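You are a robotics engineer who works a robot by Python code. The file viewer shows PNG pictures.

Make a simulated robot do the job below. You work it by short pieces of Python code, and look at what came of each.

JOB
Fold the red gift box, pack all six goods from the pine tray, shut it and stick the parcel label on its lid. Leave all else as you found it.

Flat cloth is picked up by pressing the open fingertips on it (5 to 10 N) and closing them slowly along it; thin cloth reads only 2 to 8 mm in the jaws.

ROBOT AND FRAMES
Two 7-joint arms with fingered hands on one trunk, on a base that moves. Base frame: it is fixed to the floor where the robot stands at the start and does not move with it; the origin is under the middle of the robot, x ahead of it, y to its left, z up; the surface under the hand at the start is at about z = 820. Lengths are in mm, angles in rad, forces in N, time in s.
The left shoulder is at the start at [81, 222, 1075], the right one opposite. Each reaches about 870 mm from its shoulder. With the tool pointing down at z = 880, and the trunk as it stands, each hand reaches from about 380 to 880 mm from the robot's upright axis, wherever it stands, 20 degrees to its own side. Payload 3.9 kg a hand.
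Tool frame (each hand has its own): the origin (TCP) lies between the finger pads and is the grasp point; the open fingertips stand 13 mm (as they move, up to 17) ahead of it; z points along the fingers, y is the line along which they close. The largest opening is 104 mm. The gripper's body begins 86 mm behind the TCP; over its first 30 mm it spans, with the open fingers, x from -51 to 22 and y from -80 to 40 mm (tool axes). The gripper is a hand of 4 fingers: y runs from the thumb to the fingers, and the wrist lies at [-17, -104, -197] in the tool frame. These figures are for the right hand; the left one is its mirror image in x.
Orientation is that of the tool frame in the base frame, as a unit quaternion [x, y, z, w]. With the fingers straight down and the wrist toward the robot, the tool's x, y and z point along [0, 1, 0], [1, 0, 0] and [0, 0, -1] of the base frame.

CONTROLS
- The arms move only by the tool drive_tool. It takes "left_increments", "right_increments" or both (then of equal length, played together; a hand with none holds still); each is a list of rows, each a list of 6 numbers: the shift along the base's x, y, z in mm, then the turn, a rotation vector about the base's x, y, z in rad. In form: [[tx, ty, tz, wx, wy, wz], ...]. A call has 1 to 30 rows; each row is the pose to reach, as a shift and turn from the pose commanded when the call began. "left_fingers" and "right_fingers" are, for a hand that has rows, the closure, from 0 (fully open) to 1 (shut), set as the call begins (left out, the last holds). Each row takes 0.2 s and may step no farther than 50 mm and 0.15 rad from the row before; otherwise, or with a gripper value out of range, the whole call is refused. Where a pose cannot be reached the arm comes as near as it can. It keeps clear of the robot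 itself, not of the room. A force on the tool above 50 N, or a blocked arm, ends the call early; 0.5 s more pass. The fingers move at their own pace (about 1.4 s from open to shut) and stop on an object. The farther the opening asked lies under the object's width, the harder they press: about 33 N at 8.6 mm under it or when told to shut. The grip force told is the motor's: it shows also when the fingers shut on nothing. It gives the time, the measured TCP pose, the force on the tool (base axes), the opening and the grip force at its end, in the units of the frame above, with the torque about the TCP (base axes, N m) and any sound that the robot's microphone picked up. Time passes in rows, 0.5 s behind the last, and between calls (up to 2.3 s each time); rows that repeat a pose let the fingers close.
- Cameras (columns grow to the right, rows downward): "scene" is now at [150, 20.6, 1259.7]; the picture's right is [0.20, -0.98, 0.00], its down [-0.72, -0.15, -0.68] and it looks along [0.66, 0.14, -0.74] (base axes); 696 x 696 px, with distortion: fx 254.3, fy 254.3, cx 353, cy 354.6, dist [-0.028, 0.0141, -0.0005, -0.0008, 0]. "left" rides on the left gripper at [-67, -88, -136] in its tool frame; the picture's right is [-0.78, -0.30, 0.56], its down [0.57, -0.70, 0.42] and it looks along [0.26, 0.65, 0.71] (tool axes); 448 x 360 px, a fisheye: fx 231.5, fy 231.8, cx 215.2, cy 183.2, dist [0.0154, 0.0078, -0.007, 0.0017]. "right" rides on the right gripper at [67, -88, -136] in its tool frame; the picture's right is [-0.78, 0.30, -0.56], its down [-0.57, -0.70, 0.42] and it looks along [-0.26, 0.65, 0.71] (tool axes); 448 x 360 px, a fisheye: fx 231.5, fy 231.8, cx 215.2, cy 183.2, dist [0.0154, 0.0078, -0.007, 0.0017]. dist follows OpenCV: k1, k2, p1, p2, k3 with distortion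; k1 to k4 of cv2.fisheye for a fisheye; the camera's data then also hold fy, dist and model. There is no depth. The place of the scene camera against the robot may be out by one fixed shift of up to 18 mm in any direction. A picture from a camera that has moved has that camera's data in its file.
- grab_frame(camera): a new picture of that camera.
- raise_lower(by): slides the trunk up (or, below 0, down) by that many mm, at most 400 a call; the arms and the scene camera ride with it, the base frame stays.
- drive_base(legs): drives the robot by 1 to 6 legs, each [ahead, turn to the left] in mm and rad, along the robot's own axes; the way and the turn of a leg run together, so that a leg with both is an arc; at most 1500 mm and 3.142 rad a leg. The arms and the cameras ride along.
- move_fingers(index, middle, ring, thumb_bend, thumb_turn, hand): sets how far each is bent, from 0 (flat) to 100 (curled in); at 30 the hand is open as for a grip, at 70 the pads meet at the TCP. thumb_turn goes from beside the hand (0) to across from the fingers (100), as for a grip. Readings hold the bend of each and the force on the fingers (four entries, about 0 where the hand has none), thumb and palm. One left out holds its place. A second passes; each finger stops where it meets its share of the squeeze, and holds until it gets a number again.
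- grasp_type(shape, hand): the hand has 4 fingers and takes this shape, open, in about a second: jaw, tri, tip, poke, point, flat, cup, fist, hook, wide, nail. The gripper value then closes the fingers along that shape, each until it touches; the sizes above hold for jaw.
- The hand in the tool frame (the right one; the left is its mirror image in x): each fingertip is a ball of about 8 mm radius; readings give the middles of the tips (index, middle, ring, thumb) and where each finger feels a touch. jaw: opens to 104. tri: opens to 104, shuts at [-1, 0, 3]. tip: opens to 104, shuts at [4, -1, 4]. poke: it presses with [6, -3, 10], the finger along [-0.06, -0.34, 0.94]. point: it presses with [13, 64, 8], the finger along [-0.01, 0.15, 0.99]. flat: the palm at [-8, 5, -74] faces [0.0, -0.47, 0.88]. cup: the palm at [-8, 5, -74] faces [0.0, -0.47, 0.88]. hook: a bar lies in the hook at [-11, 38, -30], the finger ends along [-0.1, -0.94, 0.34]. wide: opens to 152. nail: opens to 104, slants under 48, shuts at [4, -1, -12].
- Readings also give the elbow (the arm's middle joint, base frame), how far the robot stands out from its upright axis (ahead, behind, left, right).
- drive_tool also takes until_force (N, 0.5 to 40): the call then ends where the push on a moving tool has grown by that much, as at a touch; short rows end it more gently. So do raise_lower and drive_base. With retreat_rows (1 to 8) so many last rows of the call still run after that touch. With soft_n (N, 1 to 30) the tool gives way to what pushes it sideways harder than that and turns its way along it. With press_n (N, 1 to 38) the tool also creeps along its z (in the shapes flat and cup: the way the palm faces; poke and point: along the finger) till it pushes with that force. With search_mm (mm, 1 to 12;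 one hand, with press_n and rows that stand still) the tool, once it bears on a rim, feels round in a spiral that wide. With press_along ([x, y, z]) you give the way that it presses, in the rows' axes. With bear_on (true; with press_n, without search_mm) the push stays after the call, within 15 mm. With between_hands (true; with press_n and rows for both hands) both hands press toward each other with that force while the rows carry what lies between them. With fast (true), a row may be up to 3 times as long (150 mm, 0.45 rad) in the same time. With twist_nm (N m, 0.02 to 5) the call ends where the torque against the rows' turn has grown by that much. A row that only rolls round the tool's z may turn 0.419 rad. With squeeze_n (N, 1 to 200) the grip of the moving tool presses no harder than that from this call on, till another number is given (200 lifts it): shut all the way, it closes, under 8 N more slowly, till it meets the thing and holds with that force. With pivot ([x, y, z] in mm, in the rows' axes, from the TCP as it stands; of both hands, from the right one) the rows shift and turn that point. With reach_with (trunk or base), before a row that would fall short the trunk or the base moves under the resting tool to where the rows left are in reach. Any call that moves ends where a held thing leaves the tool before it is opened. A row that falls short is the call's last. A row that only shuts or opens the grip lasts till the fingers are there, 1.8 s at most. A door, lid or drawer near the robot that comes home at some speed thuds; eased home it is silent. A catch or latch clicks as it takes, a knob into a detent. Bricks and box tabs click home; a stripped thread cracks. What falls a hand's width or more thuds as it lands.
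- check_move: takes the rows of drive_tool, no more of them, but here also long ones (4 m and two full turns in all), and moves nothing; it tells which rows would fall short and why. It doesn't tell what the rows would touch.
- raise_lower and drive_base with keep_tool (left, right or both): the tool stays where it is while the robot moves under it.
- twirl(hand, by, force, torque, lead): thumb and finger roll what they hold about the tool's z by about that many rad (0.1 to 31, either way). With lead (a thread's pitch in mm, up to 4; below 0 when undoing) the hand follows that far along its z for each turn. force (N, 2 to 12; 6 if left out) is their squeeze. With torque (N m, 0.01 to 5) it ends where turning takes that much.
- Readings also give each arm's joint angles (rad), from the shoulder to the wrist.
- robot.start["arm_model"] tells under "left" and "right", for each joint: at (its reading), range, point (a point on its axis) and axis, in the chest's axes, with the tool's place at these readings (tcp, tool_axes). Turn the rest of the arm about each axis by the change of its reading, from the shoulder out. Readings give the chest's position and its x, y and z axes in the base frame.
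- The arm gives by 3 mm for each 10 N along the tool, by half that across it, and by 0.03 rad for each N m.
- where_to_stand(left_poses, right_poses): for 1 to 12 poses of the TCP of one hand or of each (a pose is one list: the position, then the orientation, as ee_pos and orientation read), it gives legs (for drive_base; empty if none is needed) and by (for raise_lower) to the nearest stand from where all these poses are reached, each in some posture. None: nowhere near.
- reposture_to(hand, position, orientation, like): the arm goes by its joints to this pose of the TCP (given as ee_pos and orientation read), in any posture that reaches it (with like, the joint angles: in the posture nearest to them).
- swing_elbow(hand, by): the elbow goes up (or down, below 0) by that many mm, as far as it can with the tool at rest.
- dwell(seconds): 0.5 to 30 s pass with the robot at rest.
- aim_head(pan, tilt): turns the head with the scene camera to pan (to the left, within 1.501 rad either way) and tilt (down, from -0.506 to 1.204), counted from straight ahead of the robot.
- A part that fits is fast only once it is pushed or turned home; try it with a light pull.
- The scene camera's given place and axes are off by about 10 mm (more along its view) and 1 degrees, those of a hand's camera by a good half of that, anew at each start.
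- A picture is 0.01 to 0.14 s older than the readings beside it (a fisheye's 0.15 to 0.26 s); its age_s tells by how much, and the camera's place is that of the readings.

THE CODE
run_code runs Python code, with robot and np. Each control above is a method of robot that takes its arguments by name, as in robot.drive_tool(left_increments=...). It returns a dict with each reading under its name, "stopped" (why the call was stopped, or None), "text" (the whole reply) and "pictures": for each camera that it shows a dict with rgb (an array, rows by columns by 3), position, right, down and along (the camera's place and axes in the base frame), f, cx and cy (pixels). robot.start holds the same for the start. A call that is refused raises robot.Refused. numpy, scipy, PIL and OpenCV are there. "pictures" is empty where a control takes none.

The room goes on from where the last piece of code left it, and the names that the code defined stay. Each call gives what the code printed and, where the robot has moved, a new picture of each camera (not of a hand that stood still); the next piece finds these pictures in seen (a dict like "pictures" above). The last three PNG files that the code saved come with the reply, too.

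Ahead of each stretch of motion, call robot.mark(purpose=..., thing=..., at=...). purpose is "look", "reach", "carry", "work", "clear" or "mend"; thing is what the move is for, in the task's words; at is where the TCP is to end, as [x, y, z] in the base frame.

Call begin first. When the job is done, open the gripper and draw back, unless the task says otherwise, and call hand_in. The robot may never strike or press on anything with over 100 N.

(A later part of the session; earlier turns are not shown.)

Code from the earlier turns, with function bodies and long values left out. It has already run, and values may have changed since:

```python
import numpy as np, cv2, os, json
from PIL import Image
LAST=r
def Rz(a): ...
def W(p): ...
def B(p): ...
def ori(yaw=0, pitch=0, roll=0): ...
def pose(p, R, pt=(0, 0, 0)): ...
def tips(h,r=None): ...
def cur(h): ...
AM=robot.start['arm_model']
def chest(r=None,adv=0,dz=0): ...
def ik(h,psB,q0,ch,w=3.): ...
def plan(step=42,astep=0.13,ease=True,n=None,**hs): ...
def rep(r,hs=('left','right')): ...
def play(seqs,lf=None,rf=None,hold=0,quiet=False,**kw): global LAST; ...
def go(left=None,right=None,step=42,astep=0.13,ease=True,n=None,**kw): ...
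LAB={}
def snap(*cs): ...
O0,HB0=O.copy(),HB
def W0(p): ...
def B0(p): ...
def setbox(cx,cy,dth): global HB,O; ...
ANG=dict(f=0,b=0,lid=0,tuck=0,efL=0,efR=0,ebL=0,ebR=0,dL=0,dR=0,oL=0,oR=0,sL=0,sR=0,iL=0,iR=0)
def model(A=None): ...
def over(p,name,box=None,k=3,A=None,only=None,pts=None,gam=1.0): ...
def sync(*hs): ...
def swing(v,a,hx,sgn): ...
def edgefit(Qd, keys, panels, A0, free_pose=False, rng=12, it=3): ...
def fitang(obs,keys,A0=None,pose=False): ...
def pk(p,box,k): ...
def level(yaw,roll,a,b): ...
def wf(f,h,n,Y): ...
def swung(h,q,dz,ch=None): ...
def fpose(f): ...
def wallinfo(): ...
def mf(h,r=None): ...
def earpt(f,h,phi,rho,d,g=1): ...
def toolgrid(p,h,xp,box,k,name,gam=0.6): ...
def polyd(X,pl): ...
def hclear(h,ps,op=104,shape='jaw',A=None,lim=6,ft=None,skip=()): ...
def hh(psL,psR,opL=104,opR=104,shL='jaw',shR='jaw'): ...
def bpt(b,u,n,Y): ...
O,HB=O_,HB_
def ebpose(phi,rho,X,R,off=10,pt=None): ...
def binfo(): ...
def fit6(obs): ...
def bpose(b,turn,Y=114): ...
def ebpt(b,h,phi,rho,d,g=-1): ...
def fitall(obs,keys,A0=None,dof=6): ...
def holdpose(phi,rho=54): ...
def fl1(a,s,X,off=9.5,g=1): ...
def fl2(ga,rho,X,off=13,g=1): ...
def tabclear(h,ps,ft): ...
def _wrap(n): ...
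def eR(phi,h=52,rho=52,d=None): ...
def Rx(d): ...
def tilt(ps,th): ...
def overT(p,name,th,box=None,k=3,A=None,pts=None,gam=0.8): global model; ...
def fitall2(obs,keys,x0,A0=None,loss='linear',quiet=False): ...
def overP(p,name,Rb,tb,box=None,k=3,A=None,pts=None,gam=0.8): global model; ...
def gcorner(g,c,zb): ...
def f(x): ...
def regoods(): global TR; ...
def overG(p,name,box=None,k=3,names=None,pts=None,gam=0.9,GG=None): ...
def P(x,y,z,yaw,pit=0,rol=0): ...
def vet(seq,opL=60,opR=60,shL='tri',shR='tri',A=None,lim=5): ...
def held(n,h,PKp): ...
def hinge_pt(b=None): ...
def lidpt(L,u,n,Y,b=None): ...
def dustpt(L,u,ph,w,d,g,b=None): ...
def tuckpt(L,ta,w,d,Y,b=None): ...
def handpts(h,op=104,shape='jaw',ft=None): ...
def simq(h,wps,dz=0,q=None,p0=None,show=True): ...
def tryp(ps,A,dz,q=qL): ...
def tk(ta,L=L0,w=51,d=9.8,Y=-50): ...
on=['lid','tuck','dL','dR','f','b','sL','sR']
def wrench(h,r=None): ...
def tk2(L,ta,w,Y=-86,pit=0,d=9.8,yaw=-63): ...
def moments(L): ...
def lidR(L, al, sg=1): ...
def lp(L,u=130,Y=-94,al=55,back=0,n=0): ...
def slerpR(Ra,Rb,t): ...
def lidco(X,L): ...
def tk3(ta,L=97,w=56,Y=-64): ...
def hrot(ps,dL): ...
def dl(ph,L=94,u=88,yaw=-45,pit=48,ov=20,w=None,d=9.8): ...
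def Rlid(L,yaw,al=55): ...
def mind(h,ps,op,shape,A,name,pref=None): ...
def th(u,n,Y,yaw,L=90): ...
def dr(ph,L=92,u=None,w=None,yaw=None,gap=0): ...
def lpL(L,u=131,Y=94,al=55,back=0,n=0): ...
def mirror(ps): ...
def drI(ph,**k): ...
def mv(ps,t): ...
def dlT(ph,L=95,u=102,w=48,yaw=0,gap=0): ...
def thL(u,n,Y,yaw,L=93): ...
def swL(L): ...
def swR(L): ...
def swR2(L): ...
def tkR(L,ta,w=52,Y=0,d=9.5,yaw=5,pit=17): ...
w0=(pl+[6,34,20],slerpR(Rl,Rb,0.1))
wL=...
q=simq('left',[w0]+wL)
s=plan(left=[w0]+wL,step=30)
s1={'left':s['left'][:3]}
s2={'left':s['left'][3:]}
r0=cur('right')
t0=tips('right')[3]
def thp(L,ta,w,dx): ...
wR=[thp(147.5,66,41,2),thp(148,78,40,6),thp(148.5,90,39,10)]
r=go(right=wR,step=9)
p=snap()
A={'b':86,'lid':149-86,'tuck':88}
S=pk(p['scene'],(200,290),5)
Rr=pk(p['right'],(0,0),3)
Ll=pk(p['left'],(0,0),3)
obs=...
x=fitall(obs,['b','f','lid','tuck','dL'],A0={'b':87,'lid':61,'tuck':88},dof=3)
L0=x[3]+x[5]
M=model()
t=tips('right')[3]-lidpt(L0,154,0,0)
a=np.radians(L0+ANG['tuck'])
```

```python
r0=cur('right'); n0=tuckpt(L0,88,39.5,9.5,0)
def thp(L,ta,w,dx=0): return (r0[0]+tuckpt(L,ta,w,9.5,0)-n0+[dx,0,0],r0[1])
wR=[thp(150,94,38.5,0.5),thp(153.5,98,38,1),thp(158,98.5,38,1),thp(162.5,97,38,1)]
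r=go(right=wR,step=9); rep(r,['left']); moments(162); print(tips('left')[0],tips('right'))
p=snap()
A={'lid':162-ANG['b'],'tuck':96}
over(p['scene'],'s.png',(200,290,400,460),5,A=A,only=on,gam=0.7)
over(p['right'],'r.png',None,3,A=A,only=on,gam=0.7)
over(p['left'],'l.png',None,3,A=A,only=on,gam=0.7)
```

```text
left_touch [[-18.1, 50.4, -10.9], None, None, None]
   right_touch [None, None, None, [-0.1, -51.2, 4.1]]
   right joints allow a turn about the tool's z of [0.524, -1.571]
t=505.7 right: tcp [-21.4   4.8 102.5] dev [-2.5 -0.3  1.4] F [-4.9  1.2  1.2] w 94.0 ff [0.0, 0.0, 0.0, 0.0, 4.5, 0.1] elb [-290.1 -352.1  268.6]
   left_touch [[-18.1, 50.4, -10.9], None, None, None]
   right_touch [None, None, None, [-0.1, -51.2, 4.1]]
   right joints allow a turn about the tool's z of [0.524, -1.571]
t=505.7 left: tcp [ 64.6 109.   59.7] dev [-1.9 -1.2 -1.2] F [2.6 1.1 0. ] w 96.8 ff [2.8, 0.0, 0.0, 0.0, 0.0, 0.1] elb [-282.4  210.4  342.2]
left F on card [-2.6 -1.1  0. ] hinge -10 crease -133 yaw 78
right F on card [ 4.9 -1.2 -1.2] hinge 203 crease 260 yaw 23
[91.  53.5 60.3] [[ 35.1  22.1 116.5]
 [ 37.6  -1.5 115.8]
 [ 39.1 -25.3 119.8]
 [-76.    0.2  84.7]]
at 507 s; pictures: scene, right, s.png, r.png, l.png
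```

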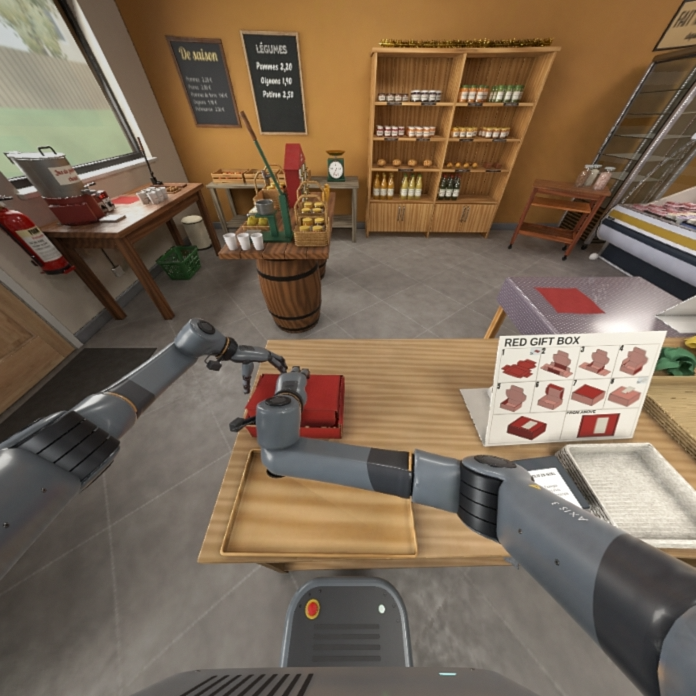

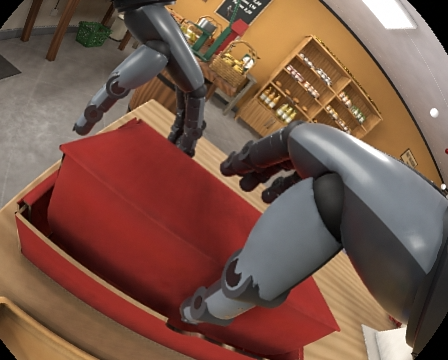

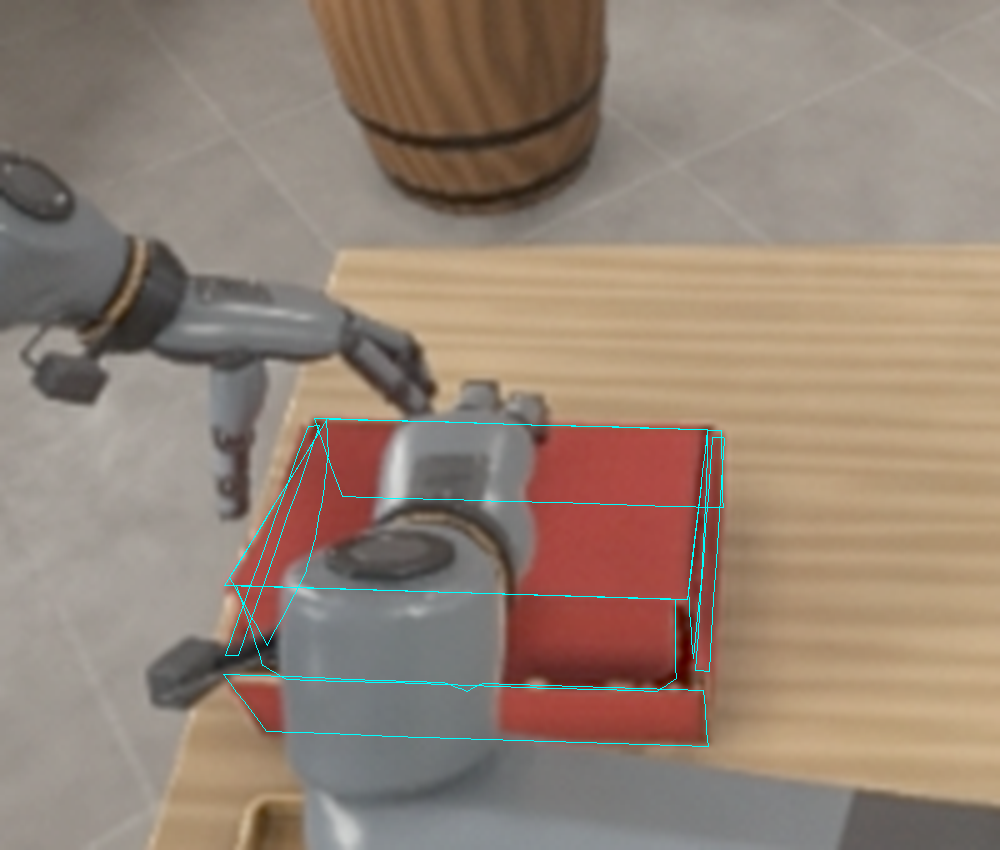

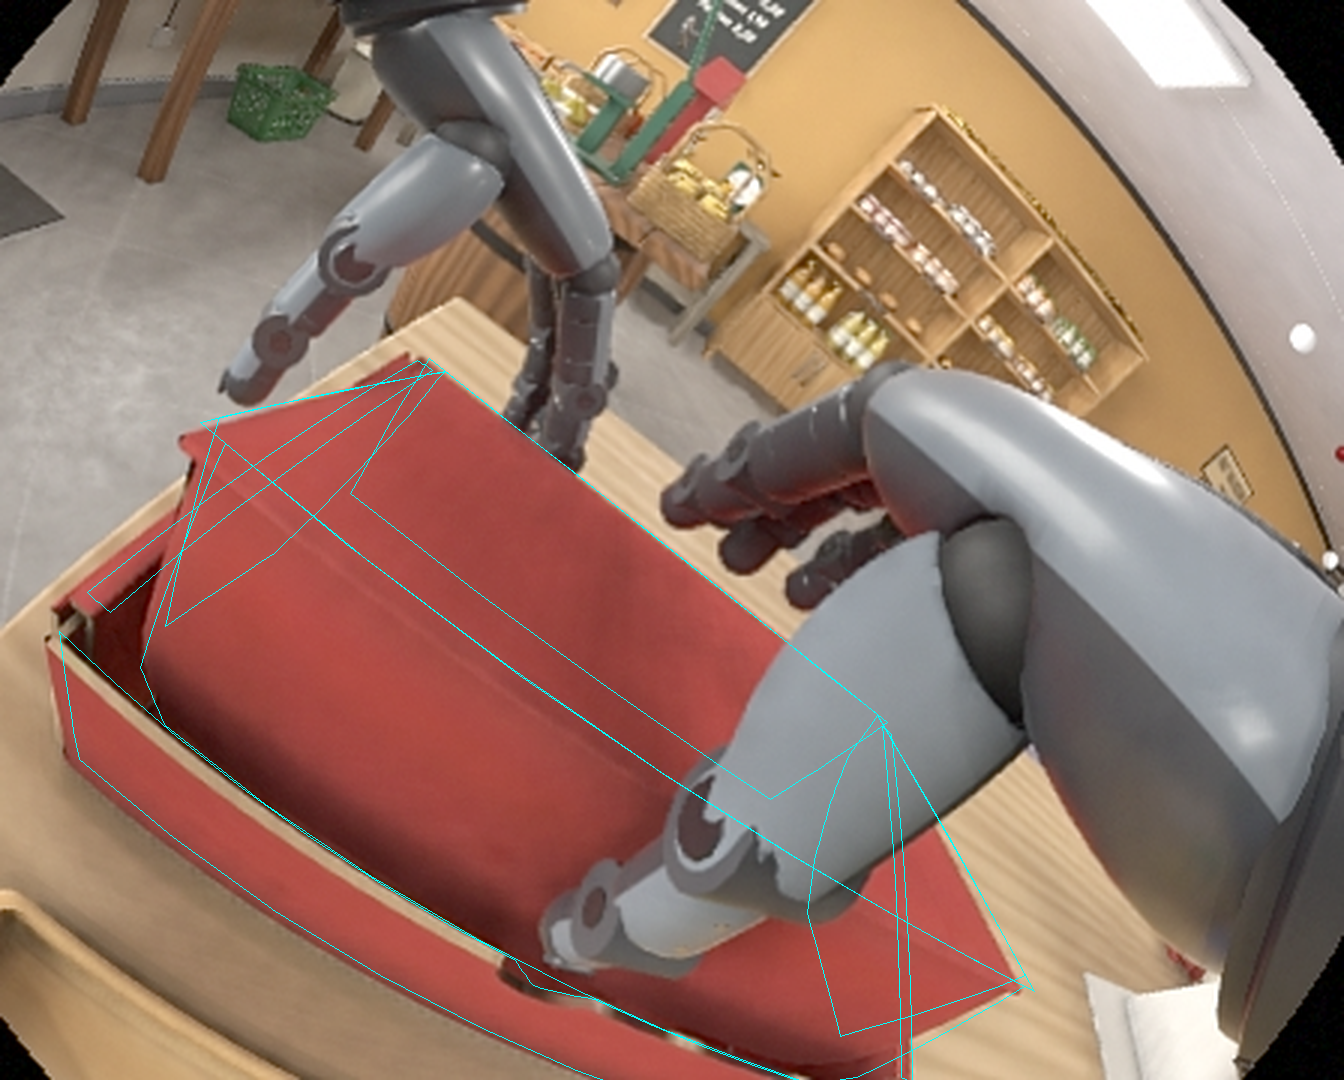

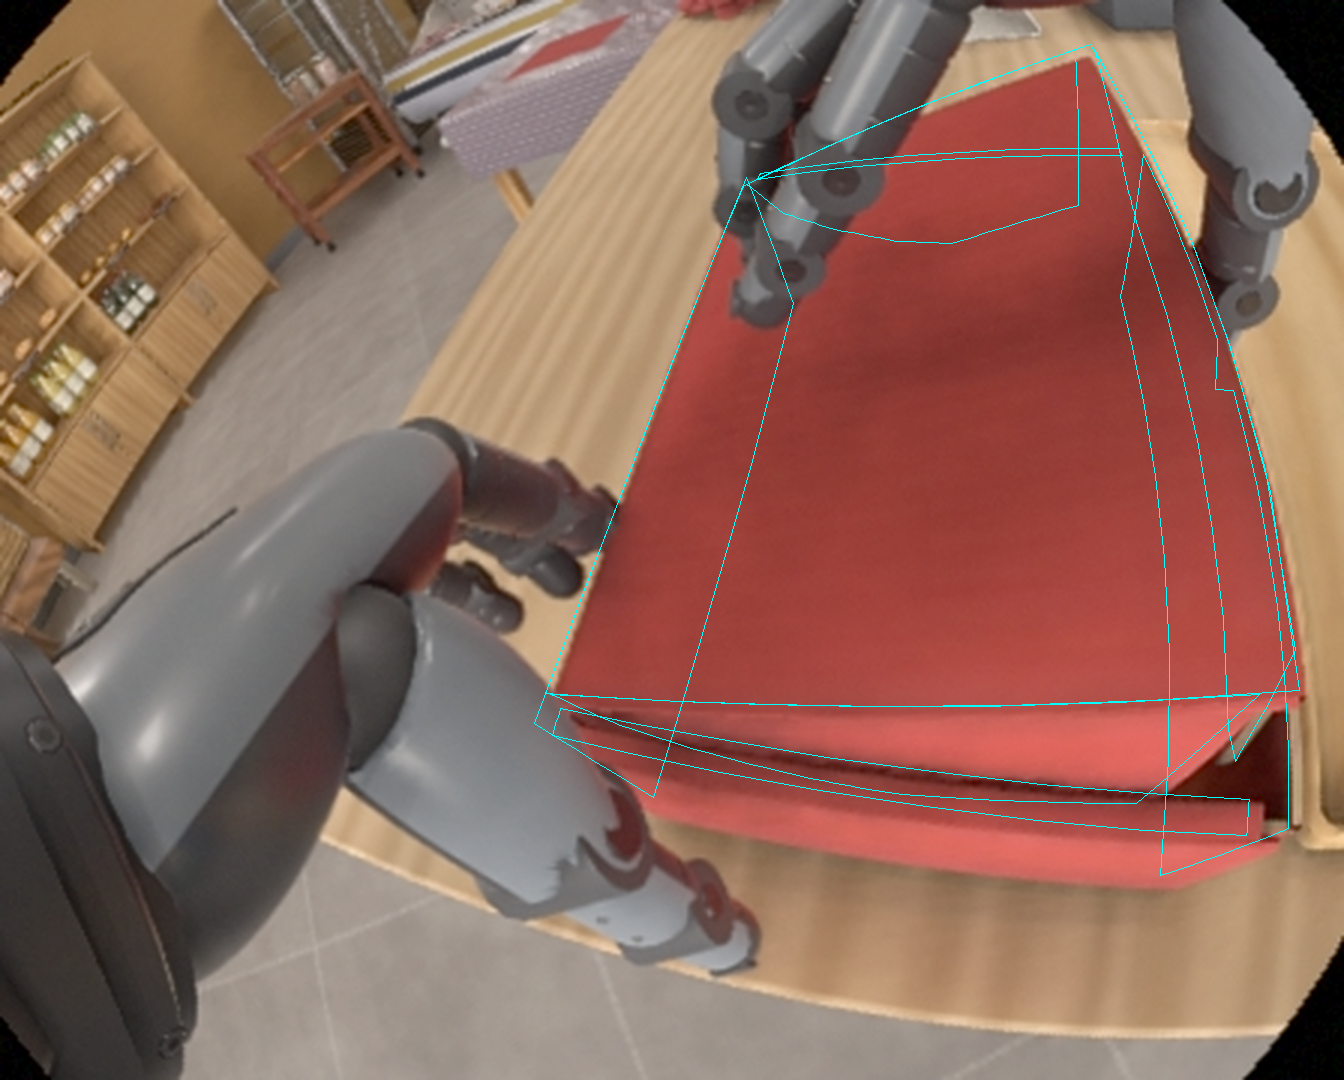

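```python
r0=cur('right'); tI=tips('right')[1]
dz=85.5-tI[2]
wR=[(r0[0]+[-14,0,5],r0[1]),(r0[0]+[-48,0,7],r0[1]),(r0[0]+[-63,0,3],r0[1]),(r0[0]+[-68,0,dz*0.5],r0[1]),(r0[0]+[-69,0,dz-4],r0[1])]
robot.mark(purpose='work',thing='lid of the red gift box',at=[float(v) for v in W(wR[-1][0])])
r=go(right=wR,step=13,hold=2); rep(r,['left']); moments(180); print(tips('right'))
p=snap()
A={'lid':180-ANG['b'],'tuck':86}
over(p['scene'],'s.png',(200,290,400,460),5,A=A,only=on,gam=0.7)
over(p['right'],'r.png',None,3,A=A,only=['lid','f','sL','sR'],gam=0.7)
over(p['left'],'l.png',None,3,A=A,only=['lid','f','sL','sR'],gam=0.7)
```

```text
left_mean force [0.11, 0.16, 0.02]
   right_mean force [0.44, -0.09, 3.24]
   right_touch [[11.9, 56.4, 9.1], [-9.6, 62.0, 12.3], None, None]
   right joints allow a turn about the tool's z of [0.524, -2.967]
t=509.6 right: tcp [-86.9   5.9  70.8] dev [1.  0.7 3.9] F [1.2 0.3 3.4] w 103.1 ff [0.9, 2.4, 0.1, 0.0, 0.0, 0.0] elb [-318.7 -364.5  246.3]
   left_mean force [0.11, 0.16, 0.02]
   right_mean force [0.44, -0.09, 3.24]
   right_touch [[11.9, 56.4, 9.1], [-9.6, 62.0, 12.3], None, None]
   right joints allow a turn about the tool's z of [0.524, -2.967]
t=509.6 left: tcp [ 65.3 107.   59.3] dev [-1.2 -3.2 -1.6] F [ 0.4  0.3 -0.2] w 96.7 ff [0.0, 0.0, 0.0, 0.0, 0.1, 0.1] elb [-283.1  212.3  339.9]
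left F on card [-0.4 -0.3  0.2] hinge 6 crease 37 yaw 20
right F on card [-1.2 -0.3 -3.4] hinge 356 crease -167 yaw 13
[[ -31.4   22.5   85.8]
 [ -27.1    0.2   86.2]
 [ -26.8  -24.5   89.1]
 [-144.2    1.9   51.6]]
at 511 s; pictures: scene, right, s.png, r.png, l.png
```

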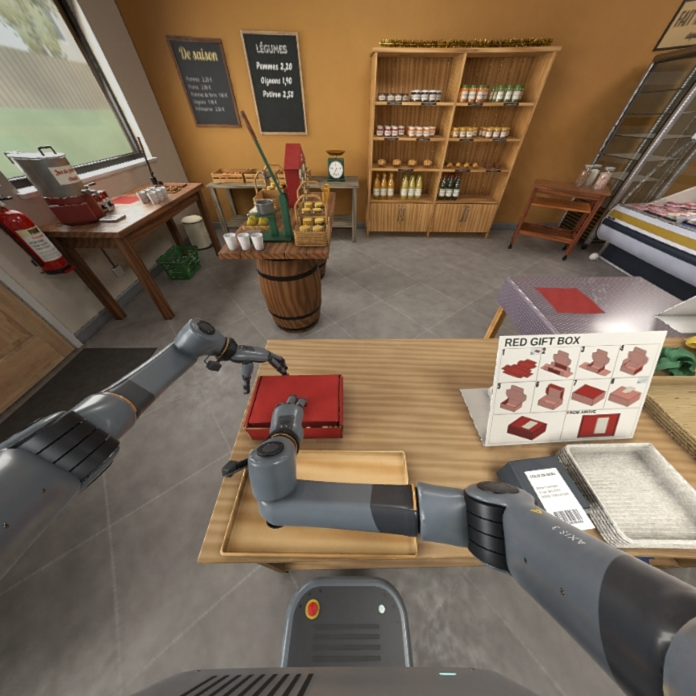

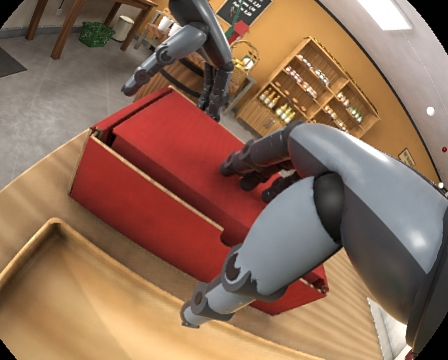

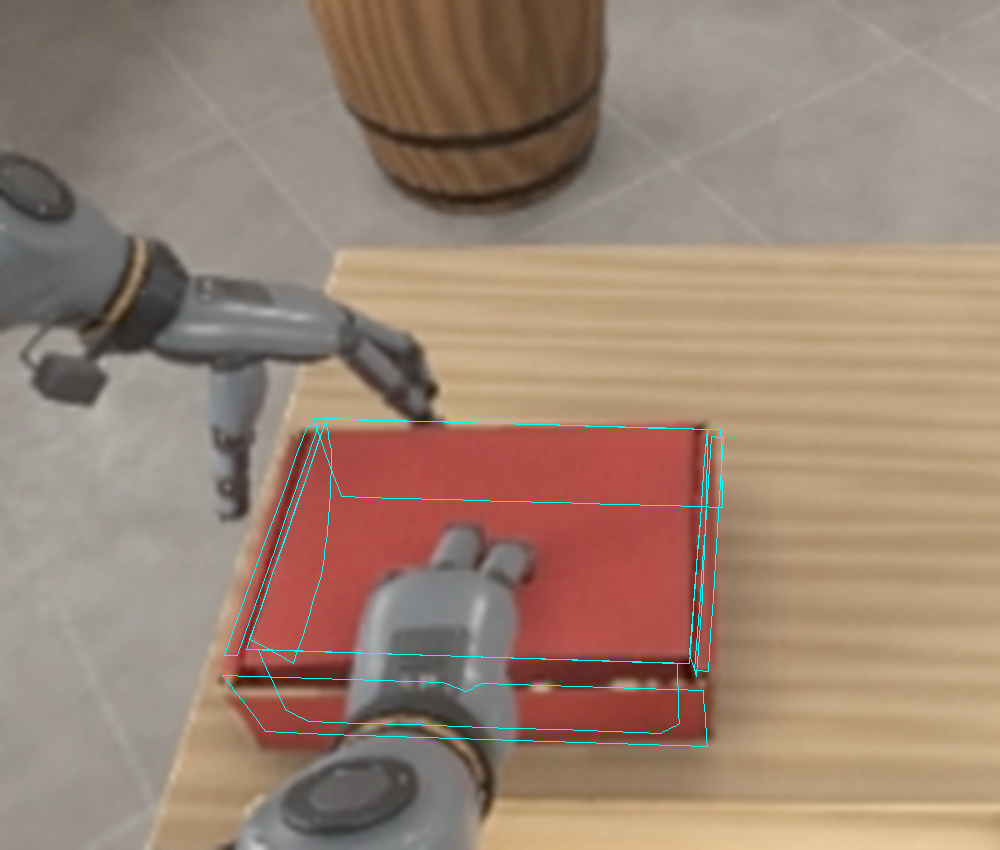

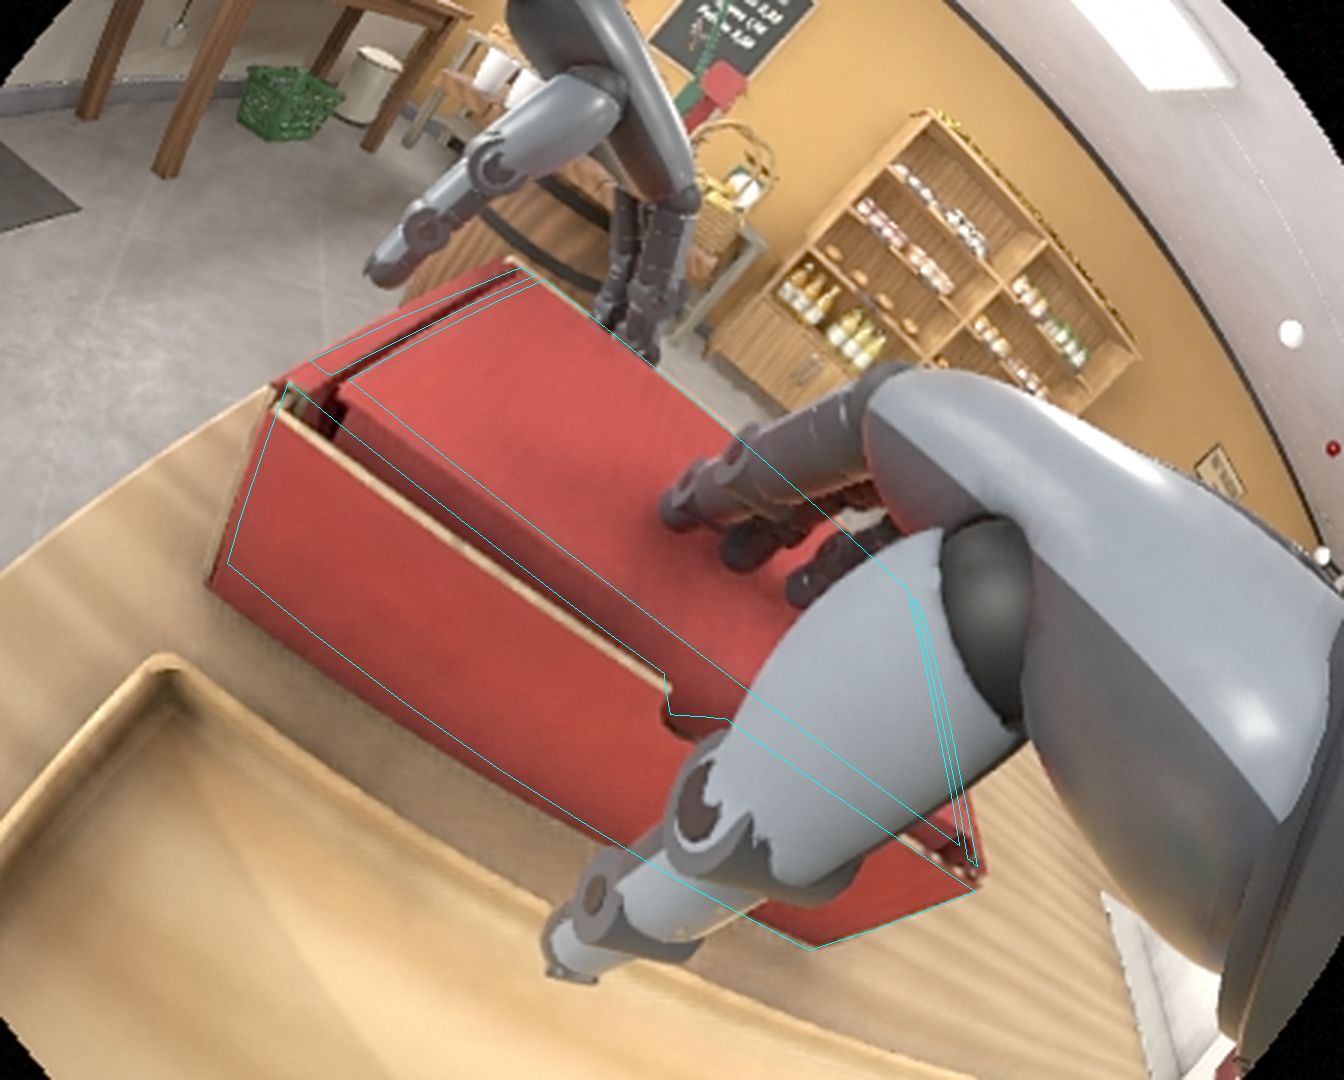

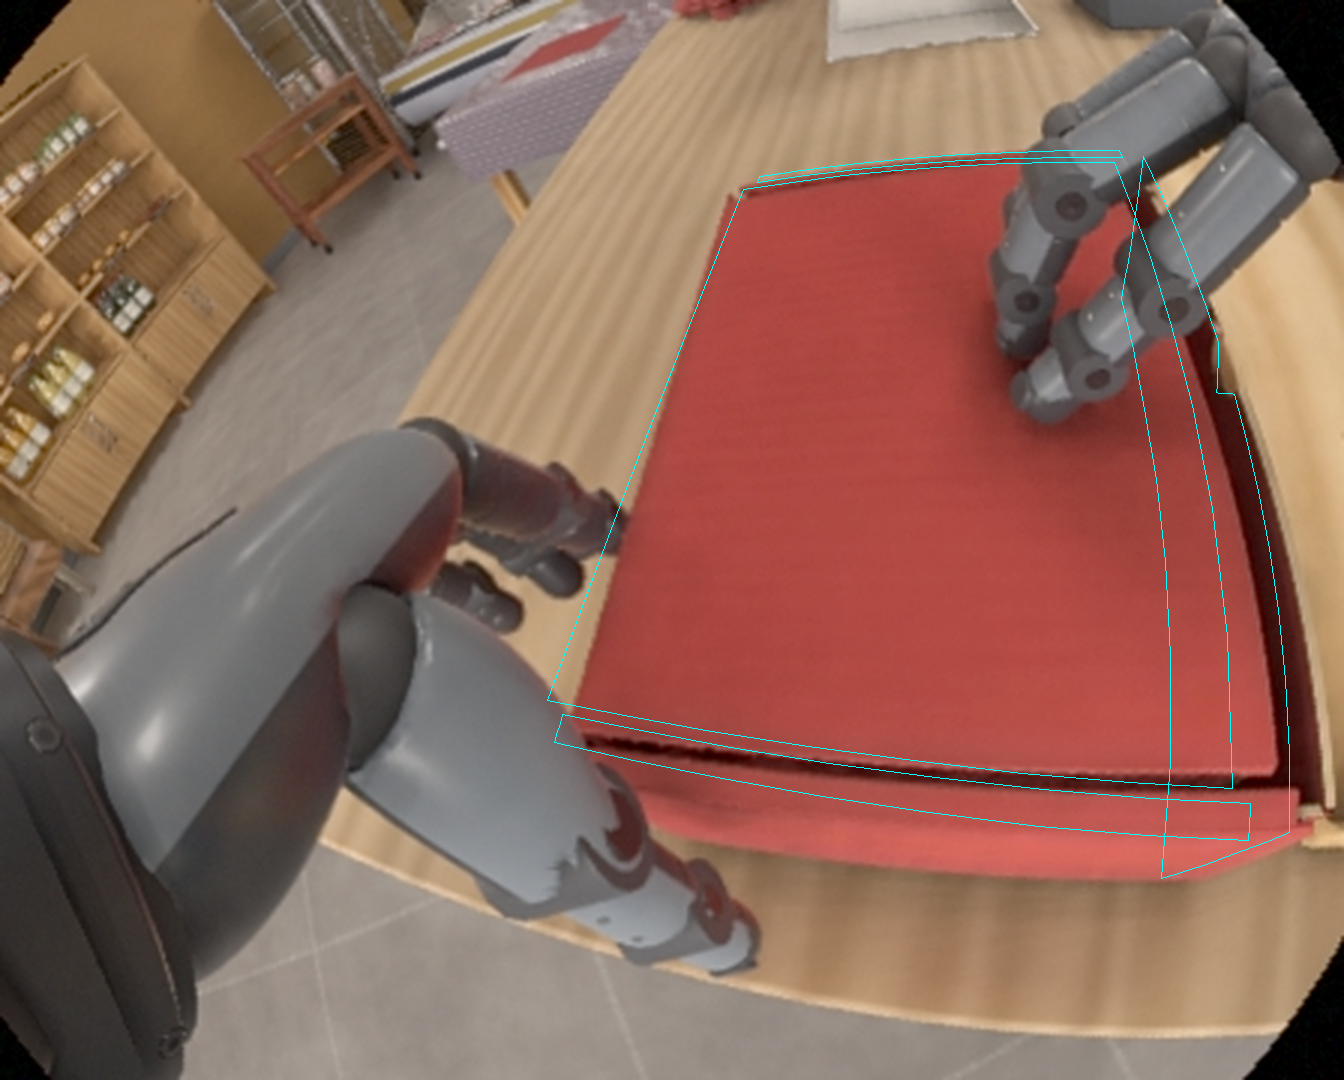

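```python
r0=cur('right')
r=go(right=[(r0[0]+[0,0,-4.5],r0[1])],n=2,hold=10); moments(180); print(tips('right'))
p=snap()
Image.fromarray(p['scene']['rgb'][325:450,475:675]).resize((1600,1000),Image.LANCZOS).save('board.png')
over(p['right'],'r.png',(40,60,360,330),4,A={'lid':180-ANG['b']},only=[],gam=0.7)
```

```text
left_mean force [0.01, -0.07, 0.11]
   right_mean force [-0.29, -0.37, 3.81]
   right_touch [None, [-11.5, 62.0, 12.4], None, None]
   right joints allow a turn about the tool's z of [0.524, -2.094]
t=515.1 right: tcp [-87.4   4.8  65.5] dev [ 0.4 -0.3  3.1] F [-0.5 -1.   2.7] w 101.3 ff [0.0, 3.1, 0.0, 0.0, 0.0, 0.0] elb [-317.9 -361.7  248.6]
left F on card [-0.6  0.4 -0.1] hinge 2 crease -13 yaw 70
right F on card [ 0.5  1.  -2.7] hinge 280 crease -136 yaw -102
[[ -31.    21.6   81.2]
 [ -27.7   -1.8   79.6]
 [ -27.4  -25.6   83.8]
 [-144.8    0.9   46.3]]
at 516 s; pictures: scene, right, board.png, r.png
```

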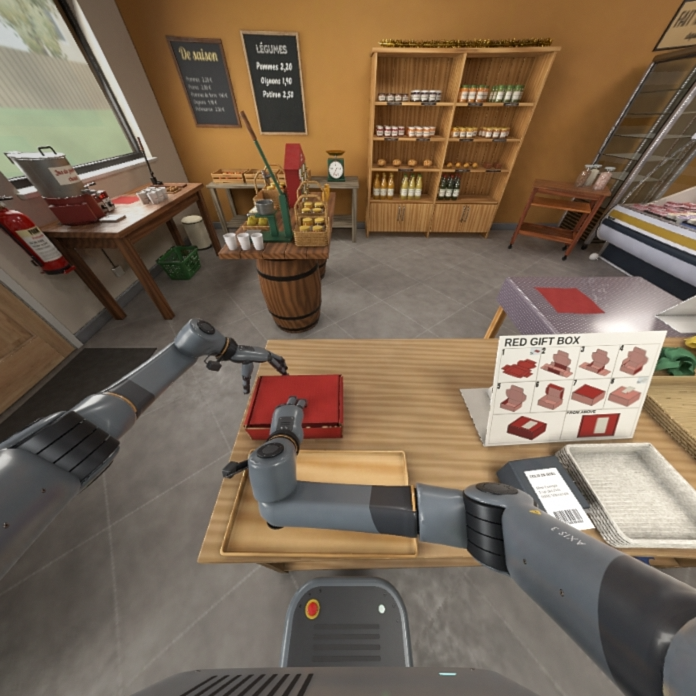

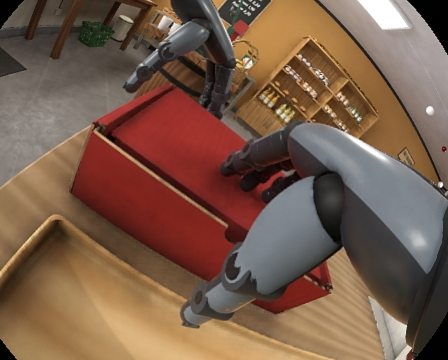

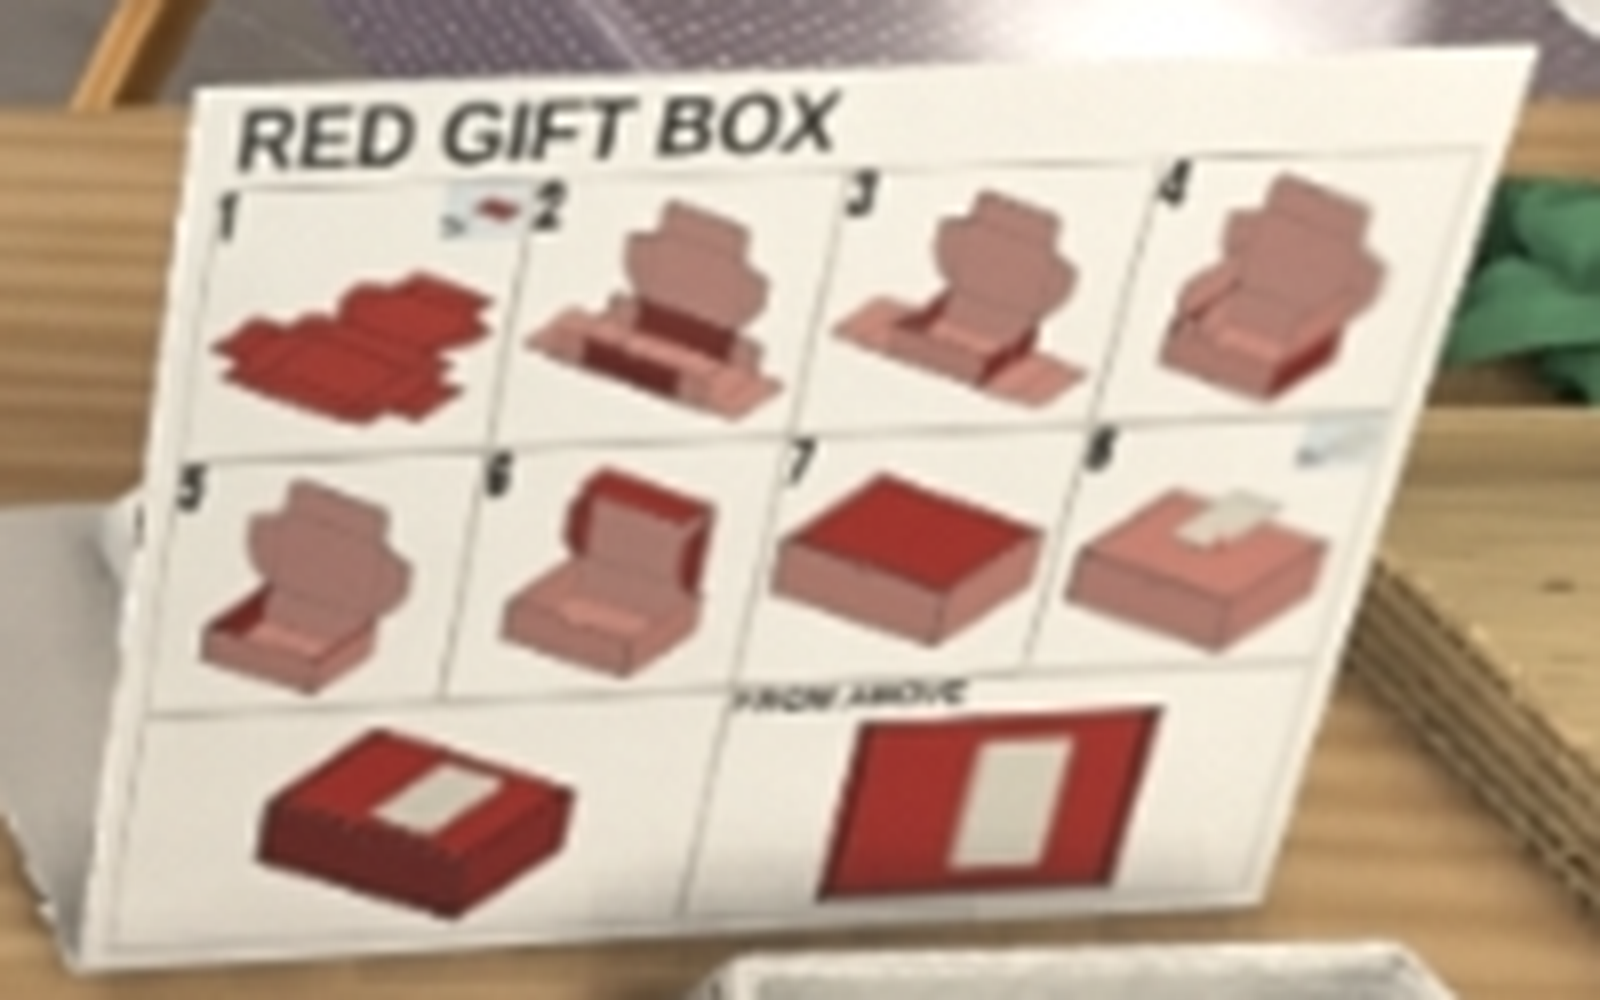

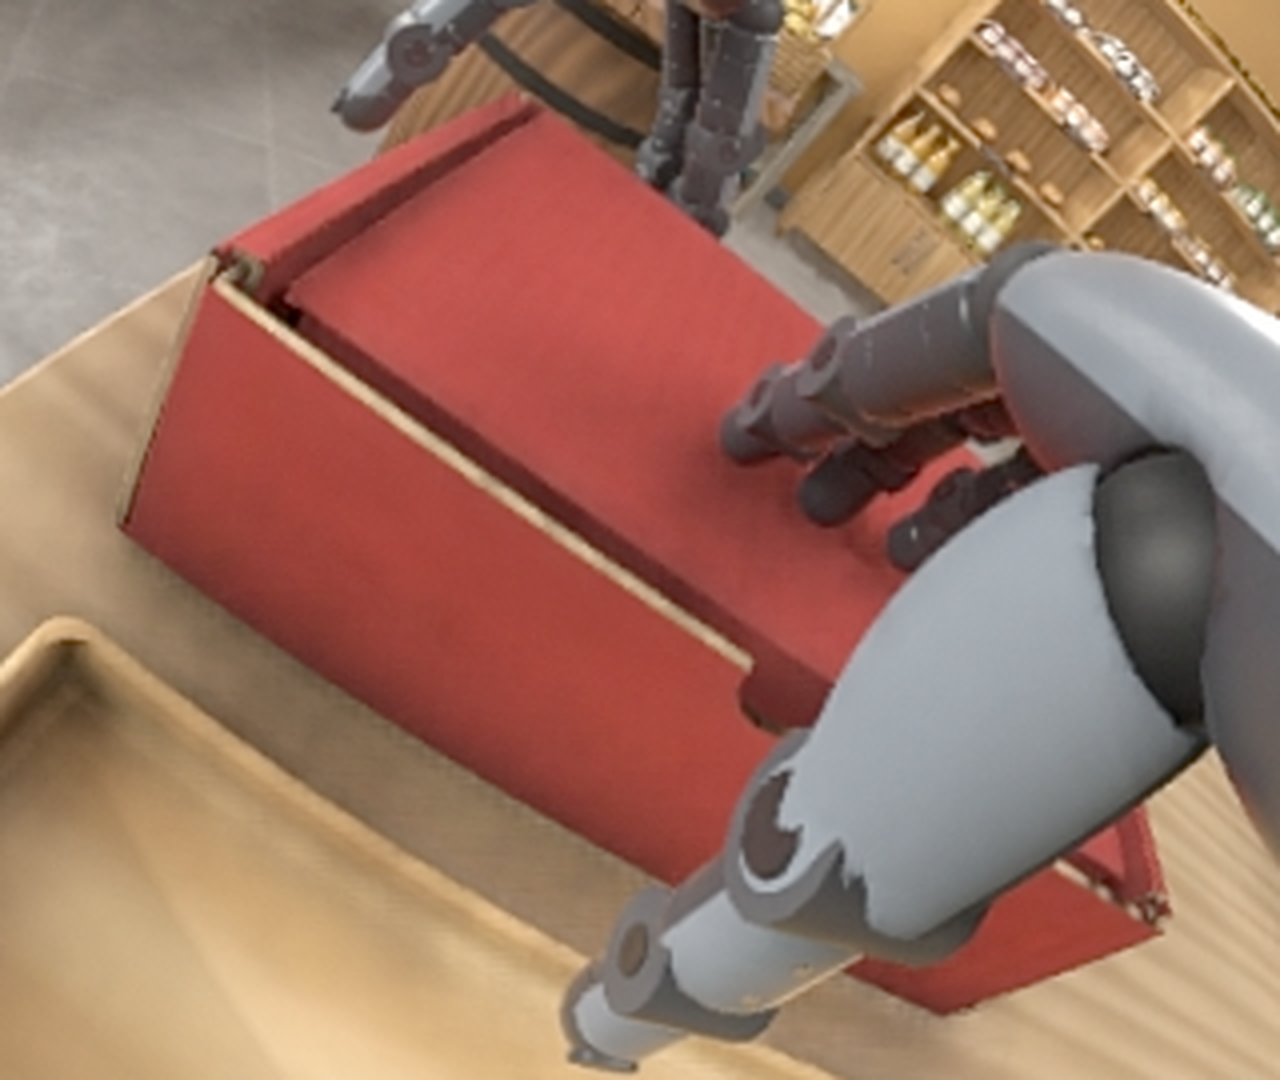

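```python
ANG.update(lid=181-ANG['b'],tuck=87,dL=88,dR=88)
print(B0(np.array(LAB)))
LB=B(np.array(LAB)); print(LB)
cF=(LB[2]+LB[3])/2; cB=(LB[0]+LB[1])/2; ax=(cB-cF); ax/=np.linalg.norm(ax); yawL=np.degrees(np.arctan2(ax[1],ax[0])); print(cF,yawL)
RM=np.array([-11,60,4.]); yT=4.4-np.degrees(HB-HB0)
def trp(x,z,pit=-2): return pose(B(W0([x,52,z])),ori(yT,pit,0),RM)
r0=cur('right')
wT=[(r0[0]+[-4,0,22],r0[1]),(r0[0]+[-60,-50,36],ori(4,10,0)),trp(-222,62,2),trp(-216,22),trp(-212,14),trp(-181.5,14)]
q=simq('right',wT+[trp(-200,30),trp(-230,90,10)])
for pit in (65,75,85):
  for dz in (0,-140):
    g=cF+ax*13; R=ori(yawL,pit,0); print('pit',pit,'dz',dz)
    simq('right',[(g-ax*50+[0,120,70],ori(yawL,pit-20,0)),(g-ax*45,R),(g,R)],dz=dz,q=q,p0=trp(-230,90,10))
```

```text
Traceback (most recent call last):
  File "code244", line 2, in <module>
    print(B0(np.array(LAB)))
          ~~^^^^^^^^^^^^^^^
  File "code23", line 4, in B0
    def B0(p): return (np.asarray(p,float)-O0)@Rz(HB0)
                       ~~~~~~~~~~^^^^^^^^^
TypeError: float() argument must be a string or a real number, not 'dict'
at 516 s; pictures: none, as the robot has not moved
```

```python
print(LAB)
LB=np.array([B(np.array(LAB[k])) for k in('BL','BR','FL','FR')]); print(LB)
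cF=(LB[2]+LB[3])/2; cB=(LB[0]+LB[1])/2; ax=(cB-cF); ax[2]=0; ax/=np.linalg.norm(ax); yawL=np.degrees(np.arctan2(ax[1],ax[0])); print(cF,yawL)
RM=np.array([-11,60,4.]); yT=4.4-np.degrees(HB-HB0)
def trp(x,z,pit=-2): return pose(B(W0([x,52,z])),ori(yT,pit,0),RM)
r0=cur('right')
wT=[(r0[0]+[-4,0,22],r0[1]),(r0[0]+[-60,-50,36],ori(4,10,0)),trp(-222,62,2),trp(-216,22),trp(-212,14),trp(-181.5,14)]
q=simq('right',wT+[trp(-200,30),trp(-230,90,10)])
for pit in (65,75,85):
  for dz in (0,-140):
    g=cF+ax*13; R=ori(yawL,pit,0); print('pit',pit,'dz',dz)
    simq('right',[(g-ax*50+[0,120,70],ori(yawL,pit-20,0)),(g-ax*45,R),(g,R)],dz=dz,q=q,p0=trp(-230,90,10))
ch=chest(); print(B(ch[0]),ch[1][:,0]@Rz(HB), {k:LAST[k] for k in LAST if 'stand' in k or 'base' in k})
```

```text
{'BL': array([530.4,  12.8, 898. ]), 'BR': array([515.8, -63.3, 898.7]), 'FL': array([417.7,  36.7, 899. ]), 'FR': array([403.2, -41.7, 897.3]), 'pBL': array([560.4,  27.2, 895.7]), 'pFL': array([454.8,  49.7, 897.3]), 'pFR': array([432.8, -67.1, 896.6])}
[[-188.4 -536.7   78. ]
 [-176.9 -613.3   78.7]
 [-302.7 -551.8   79. ]
 [-290.2 -630.5   77.3]]
[-296.4 -591.2   78.2] 8.073616270486779
right [-92.   5.  84.] err 0.0/0.0 q [0.59, 0.13, -1.39, 1.53, -0.36, -1.41, 1.57] elb [-316. -363.  249.] {}
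right [-148.  -45.   98.] err 0.0/0.0 q [0.48, 0.28, -1.38, 1.85, -0.31, -1.56, 1.49] elb [-340. -411.  238.] {}
right [-212. -108.   64.] err 0.0/0.0 q [0.33, 0.47, -1.42, 2.05, -0.3, -1.56, 1.5] elb [-382. -471.  234.] {}
right [-206. -108.   28.] err 0.0/0.0 q [0.33, 0.46, -1.4, 1.95, -0.22, -1.48, 1.5] elb [-381. -468.  233.] {'goods': (47, 'palm')}
right [-202. -108.   20.] err 0.0/0.0 q [0.33, 0.46, -1.4, 1.92, -0.22, -1.45, 1.51] elb [-380. -467.  233.] {'goods': (39, 'palm')}
right [-171. -108.   20.] err 0.0/0.0 q [0.37, 0.45, -1.35, 1.87, -0.16, -1.41, 1.48] elb [-367. -463.  237.] {'goods': (39, 'palm')}
right [-190. -108.   36.] err 0.0/0.0 q [0.35, 0.46, -1.37, 1.95, -0.18, -1.48, 1.48] elb [-373. -466.  236.] {'goods': (55, 'palm')}
right [-220. -108.   84.] err 0.0/0.0 q [0.32, 0.49, -1.49, 2.07, -0.48, -1.59, 1.56] elb [-386. -475.  234.] {}
pit 65 dz 0
right [-333. -476.  148.] err 0.0/0.0 q [0.07, 1.78, -1.81, 2.12, -1.71, -1.55, 2.79] elb [-482. -663.  520.] {}
right [-328. -596.   78.] err 30.5/30.5 q [0.12, 1.39, -1.91, 1.43, -1.57, -1.98, 2.98] elb [-469. -653.  408.] {}
right [-284. -589.   78.] err 29.2/29.2 q [0.15, 1.41, -1.83, 1.46, -1.57, -1.87, 2.98] elb [-462. -654.  413.] {'printer': (48, 'palm')}
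pit 65 dz -140
right [-333. -476.  148.] err 0.1/61.1 q [-1.01, 2.54, -0.92, 2.49, -1.49, -1.99, 2.98] elb [-355. -578.  495.] {}
right [-328. -596.   78.] err 26.9/26.9 q [0.4, 1.82, -2.18, 1.86, -1.71, -1.99, 2.98] elb [-473. -660.  395.] {}
right [-284. -589.   78.] err 26.4/26.4 q [0.85, 1.79, -2.55, 1.87, -1.64, -1.93, 2.98] elb [-451. -658.  396.] {'printer': (44, 'palm'), 'baskets': (57, 'palm')}
pit 75 dz 0
right [-333. -476.  148.] err 0.0/0.0 q [0.09, 1.64, -1.84, 1.99, -1.74, -1.74, 2.78] elb [-478. -665.  479.] {}
right [-328. -596.   78.] err 38.3/38.3 q [-0.14, 1.32, -1.53, 1.32, -1.71, -1.99, 2.98] elb [-506. -647.  387.] {}
right [-284. -589.   78.] err 35.5/35.5 q [0.07, 1.31, -1.71, 1.33, -1.61, -1.99, 2.98] elb [-472. -645.  384.] {'printer': (47, 'palm')}
pit 75 dz -140
right [-333. -476.  148.] err 0.0/50.8 q [-1.01, 2.29, -0.84, 2.39, -1.61, -1.99, 2.87] elb [-406. -620.  471.] {'printer': (56, 'upper')}
right [-328. -596.   78.] err 28.8/28.8 q [-0.53, 1.72, -1.11, 1.78, -1.76, -1.99, 2.98] elb [-514. -663.  370.] {}
right [-284. -589.   78.] err 25.3/25.3 q [0.07, 1.74, -1.68, 1.8, -1.68, -1.99, 2.98] elb [-477. -664.  367.] {'printer': (42, 'palm'), 'baskets': (56, 'palm')}
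pit 85 dz 0
right [-333. -476.  148.] err 0.0/0.0 q [0.1, 1.51, -1.85, 1.85, -1.77, -1.91, 2.77] elb [-473. -661.  441.] {}
right [-328. -596.   78.] err 50.7/50.7 q [-0.31, 1.21, -1.21, 1.23, -1.86, -1.99, 2.98] elb [-538. -635.  367.] {}
right [-284. -589.   78.] err 45.8/45.8 q [-0.13, 1.22, -1.37, 1.23, -1.76, -1.99, 2.98] elb [-504. -635.  361.] {'printer': (46, 'palm')}
pit 85 dz -140
right [-333. -476.  148.] err 0.0/39.8 q [-1.07, 2.08, -0.68, 2.28, -1.73, -1.99, 2.8] elb [-452. -645.  442.] {'printer': (48, 'upper')}
right [-328. -596.   78.] err 34.8/34.8 q [-0.73, 1.56, -0.78, 1.69, -1.87, -1.99, 2.98] elb [-552. -659.  340.] {}
right [-284. -589.   78.] err 28.8/28.8 q [-0.4, 1.6, -1.08, 1.69, -1.78, -1.99, 2.98] elb [-515. -664.  335.] {'printer': (40, 'palm'), 'baskets': (57, 'palm'), 'table': (57, 'hand')}
[-564.8 -153.2  487.5] [1. 0. 0.] {'stands out': [719.0, 244.0, 458.0, 294.0]}
at 516 s; pictures: none, as the robot has not moved
```

```python
rng=np.random.default_rng(0); rg=np.array(AM['right']['range'])
def allsol(h,ps,ch,n=25):
    out=[]; rg=np.array(AM[h]['range'])
    for i in range(n):
        q0=rng.uniform(rg[:,0]+.1,rg[:,1]-.1)
        q,e,pts=ik(h,ps,q0,ch,w=0.5); q,e,pts=ik(h,ps,q,ch,w=0.5)
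        if e<1: out.append((min((q-rg[:,0]).min(),(rg[:,1]-q).min()),q,pts[3]))
    return sorted(out,key=lambda t:-t[0])
g=cF+ax*13
for dz in (0,-140,-260):
  for dy in (0,-25):
    for pit in (70,):
        so=allsol('right',(g,ori(yawL+dy,pit,0)),chest(dz=dz),20)
        print(dz,dy,pit,len(so))
        for m,q_,e in so[:3]: print('   %.2f'%m,q_.round(2).tolist(),e.round())
print(B(np.array(LAST['chest position'])), LAST.keys())
```

```text
0 0 70 15
   0.39 [-0.76, 0.28, 0.19, 1.41, -0.13, 1.25, 0.52] [-679. -445.  273.]
   0.33 [-0.82, 0.8, -0.31, 1.55, 0.58, 1.32, 0.06] [-667. -562.  345.]
   0.27 [-0.69, 0.08, 0.71, 1.55, 2.6, -1.3, -2.1] [-664. -407.  254.]
0 -25 70 15
   0.32 [-0.83, -0.04, 0.2, 1.65, -0.0, 1.0, 0.22] [-688. -353.  270.]
   0.29 [-0.86, 0.05, 0.12, 1.67, 0.14, 0.99, 0.12] [-699. -374.  279.]
   0.13 [-0.71, -0.27, 0.76, 1.76, 2.6, -1.05, -2.29] [-654. -305.  254.]
-140 0 70 10
   0.21 [-0.94, 1.79, -0.65, 2.14, 1.31, 1.8, -0.32] [-516. -659.  399.]
   0.20 [-0.69, -0.2, 1.0, 2.11, 2.34, -1.24, -1.61] [-659. -331.  111.]
   0.12 [-0.11, 1.85, -1.55, 2.17, 1.31, 1.88, -0.35] [-486. -660.  399.]
-140 -25 70 15
   0.16 [-0.84, 1.64, -0.7, 1.99, -1.48, -1.83, 2.84] [-544. -660.  365.]
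   0.14 [-0.86, 1.69, -0.67, 2.37, 1.6, 1.87, -0.65] [-533. -661.  377.]
   0.12 [-0.98, -0.28, 0.34, 2.11, -0.38, 0.78, 0.61] [-698. -281.  158.]
-260 0 70 14
   0.17 [-0.55, -0.23, 1.03, 2.14, -0.94, 1.23, 1.6] [-625. -326.  -27.]
   0.12 [-0.9, -0.05, 1.04, 2.39, 2.54, -0.97, -1.44] [-716. -362.   36.]
   0.11 [-0.82, -0.11, 1.09, 2.41, 2.45, -1.03, -1.37] [-697. -348.   18.]
-260 -25 70 7
   0.05 [-1.1, -0.28, 0.39, 2.45, -0.47, 0.58, 0.86] [-719. -276.   64.]
   0.02 [0.95, -0.29, 2.55, 2.34, -1.67, 1.93, 1.62] [-285. -274.   35.]
   0.02 [-1.13, -0.24, 0.36, 2.46, -0.4, 0.56, 0.8] [-727. -282.   70.]
[-564.8 -153.2  487.5] dict_keys(['stopped', 'text', 't', 'left_ee_pos', 'left_orientation', 'left_ft_force', 'left_mean force', 'left_torque', 'left_gripper_width', 'left_gripper_force', 'left_shape', 'left_bend', 'left_finger forces', 'left_fingertips', 'left_joint angles', 'left_elbow', 'right_ee_pos', 'right_orientation', 'right_ft_force', 'right_mean force', 'right_torque', 'right_gripper_width', 'right_gripper_force', 'right_shape', 'right_bend', 'right_finger forces', 'right_fingertips', 'right_touch', 'right_joint angles', 'right_elbow', "right joints allow a turn about the tool's z of", 'trunk travel left (down, up)', 'robot x, y, heading', 'stands out', 'chest position', 'chest axes', 'head pan, tilt', 'pictures'])
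at 516 s; pictures: none, as the robot has not moved
```

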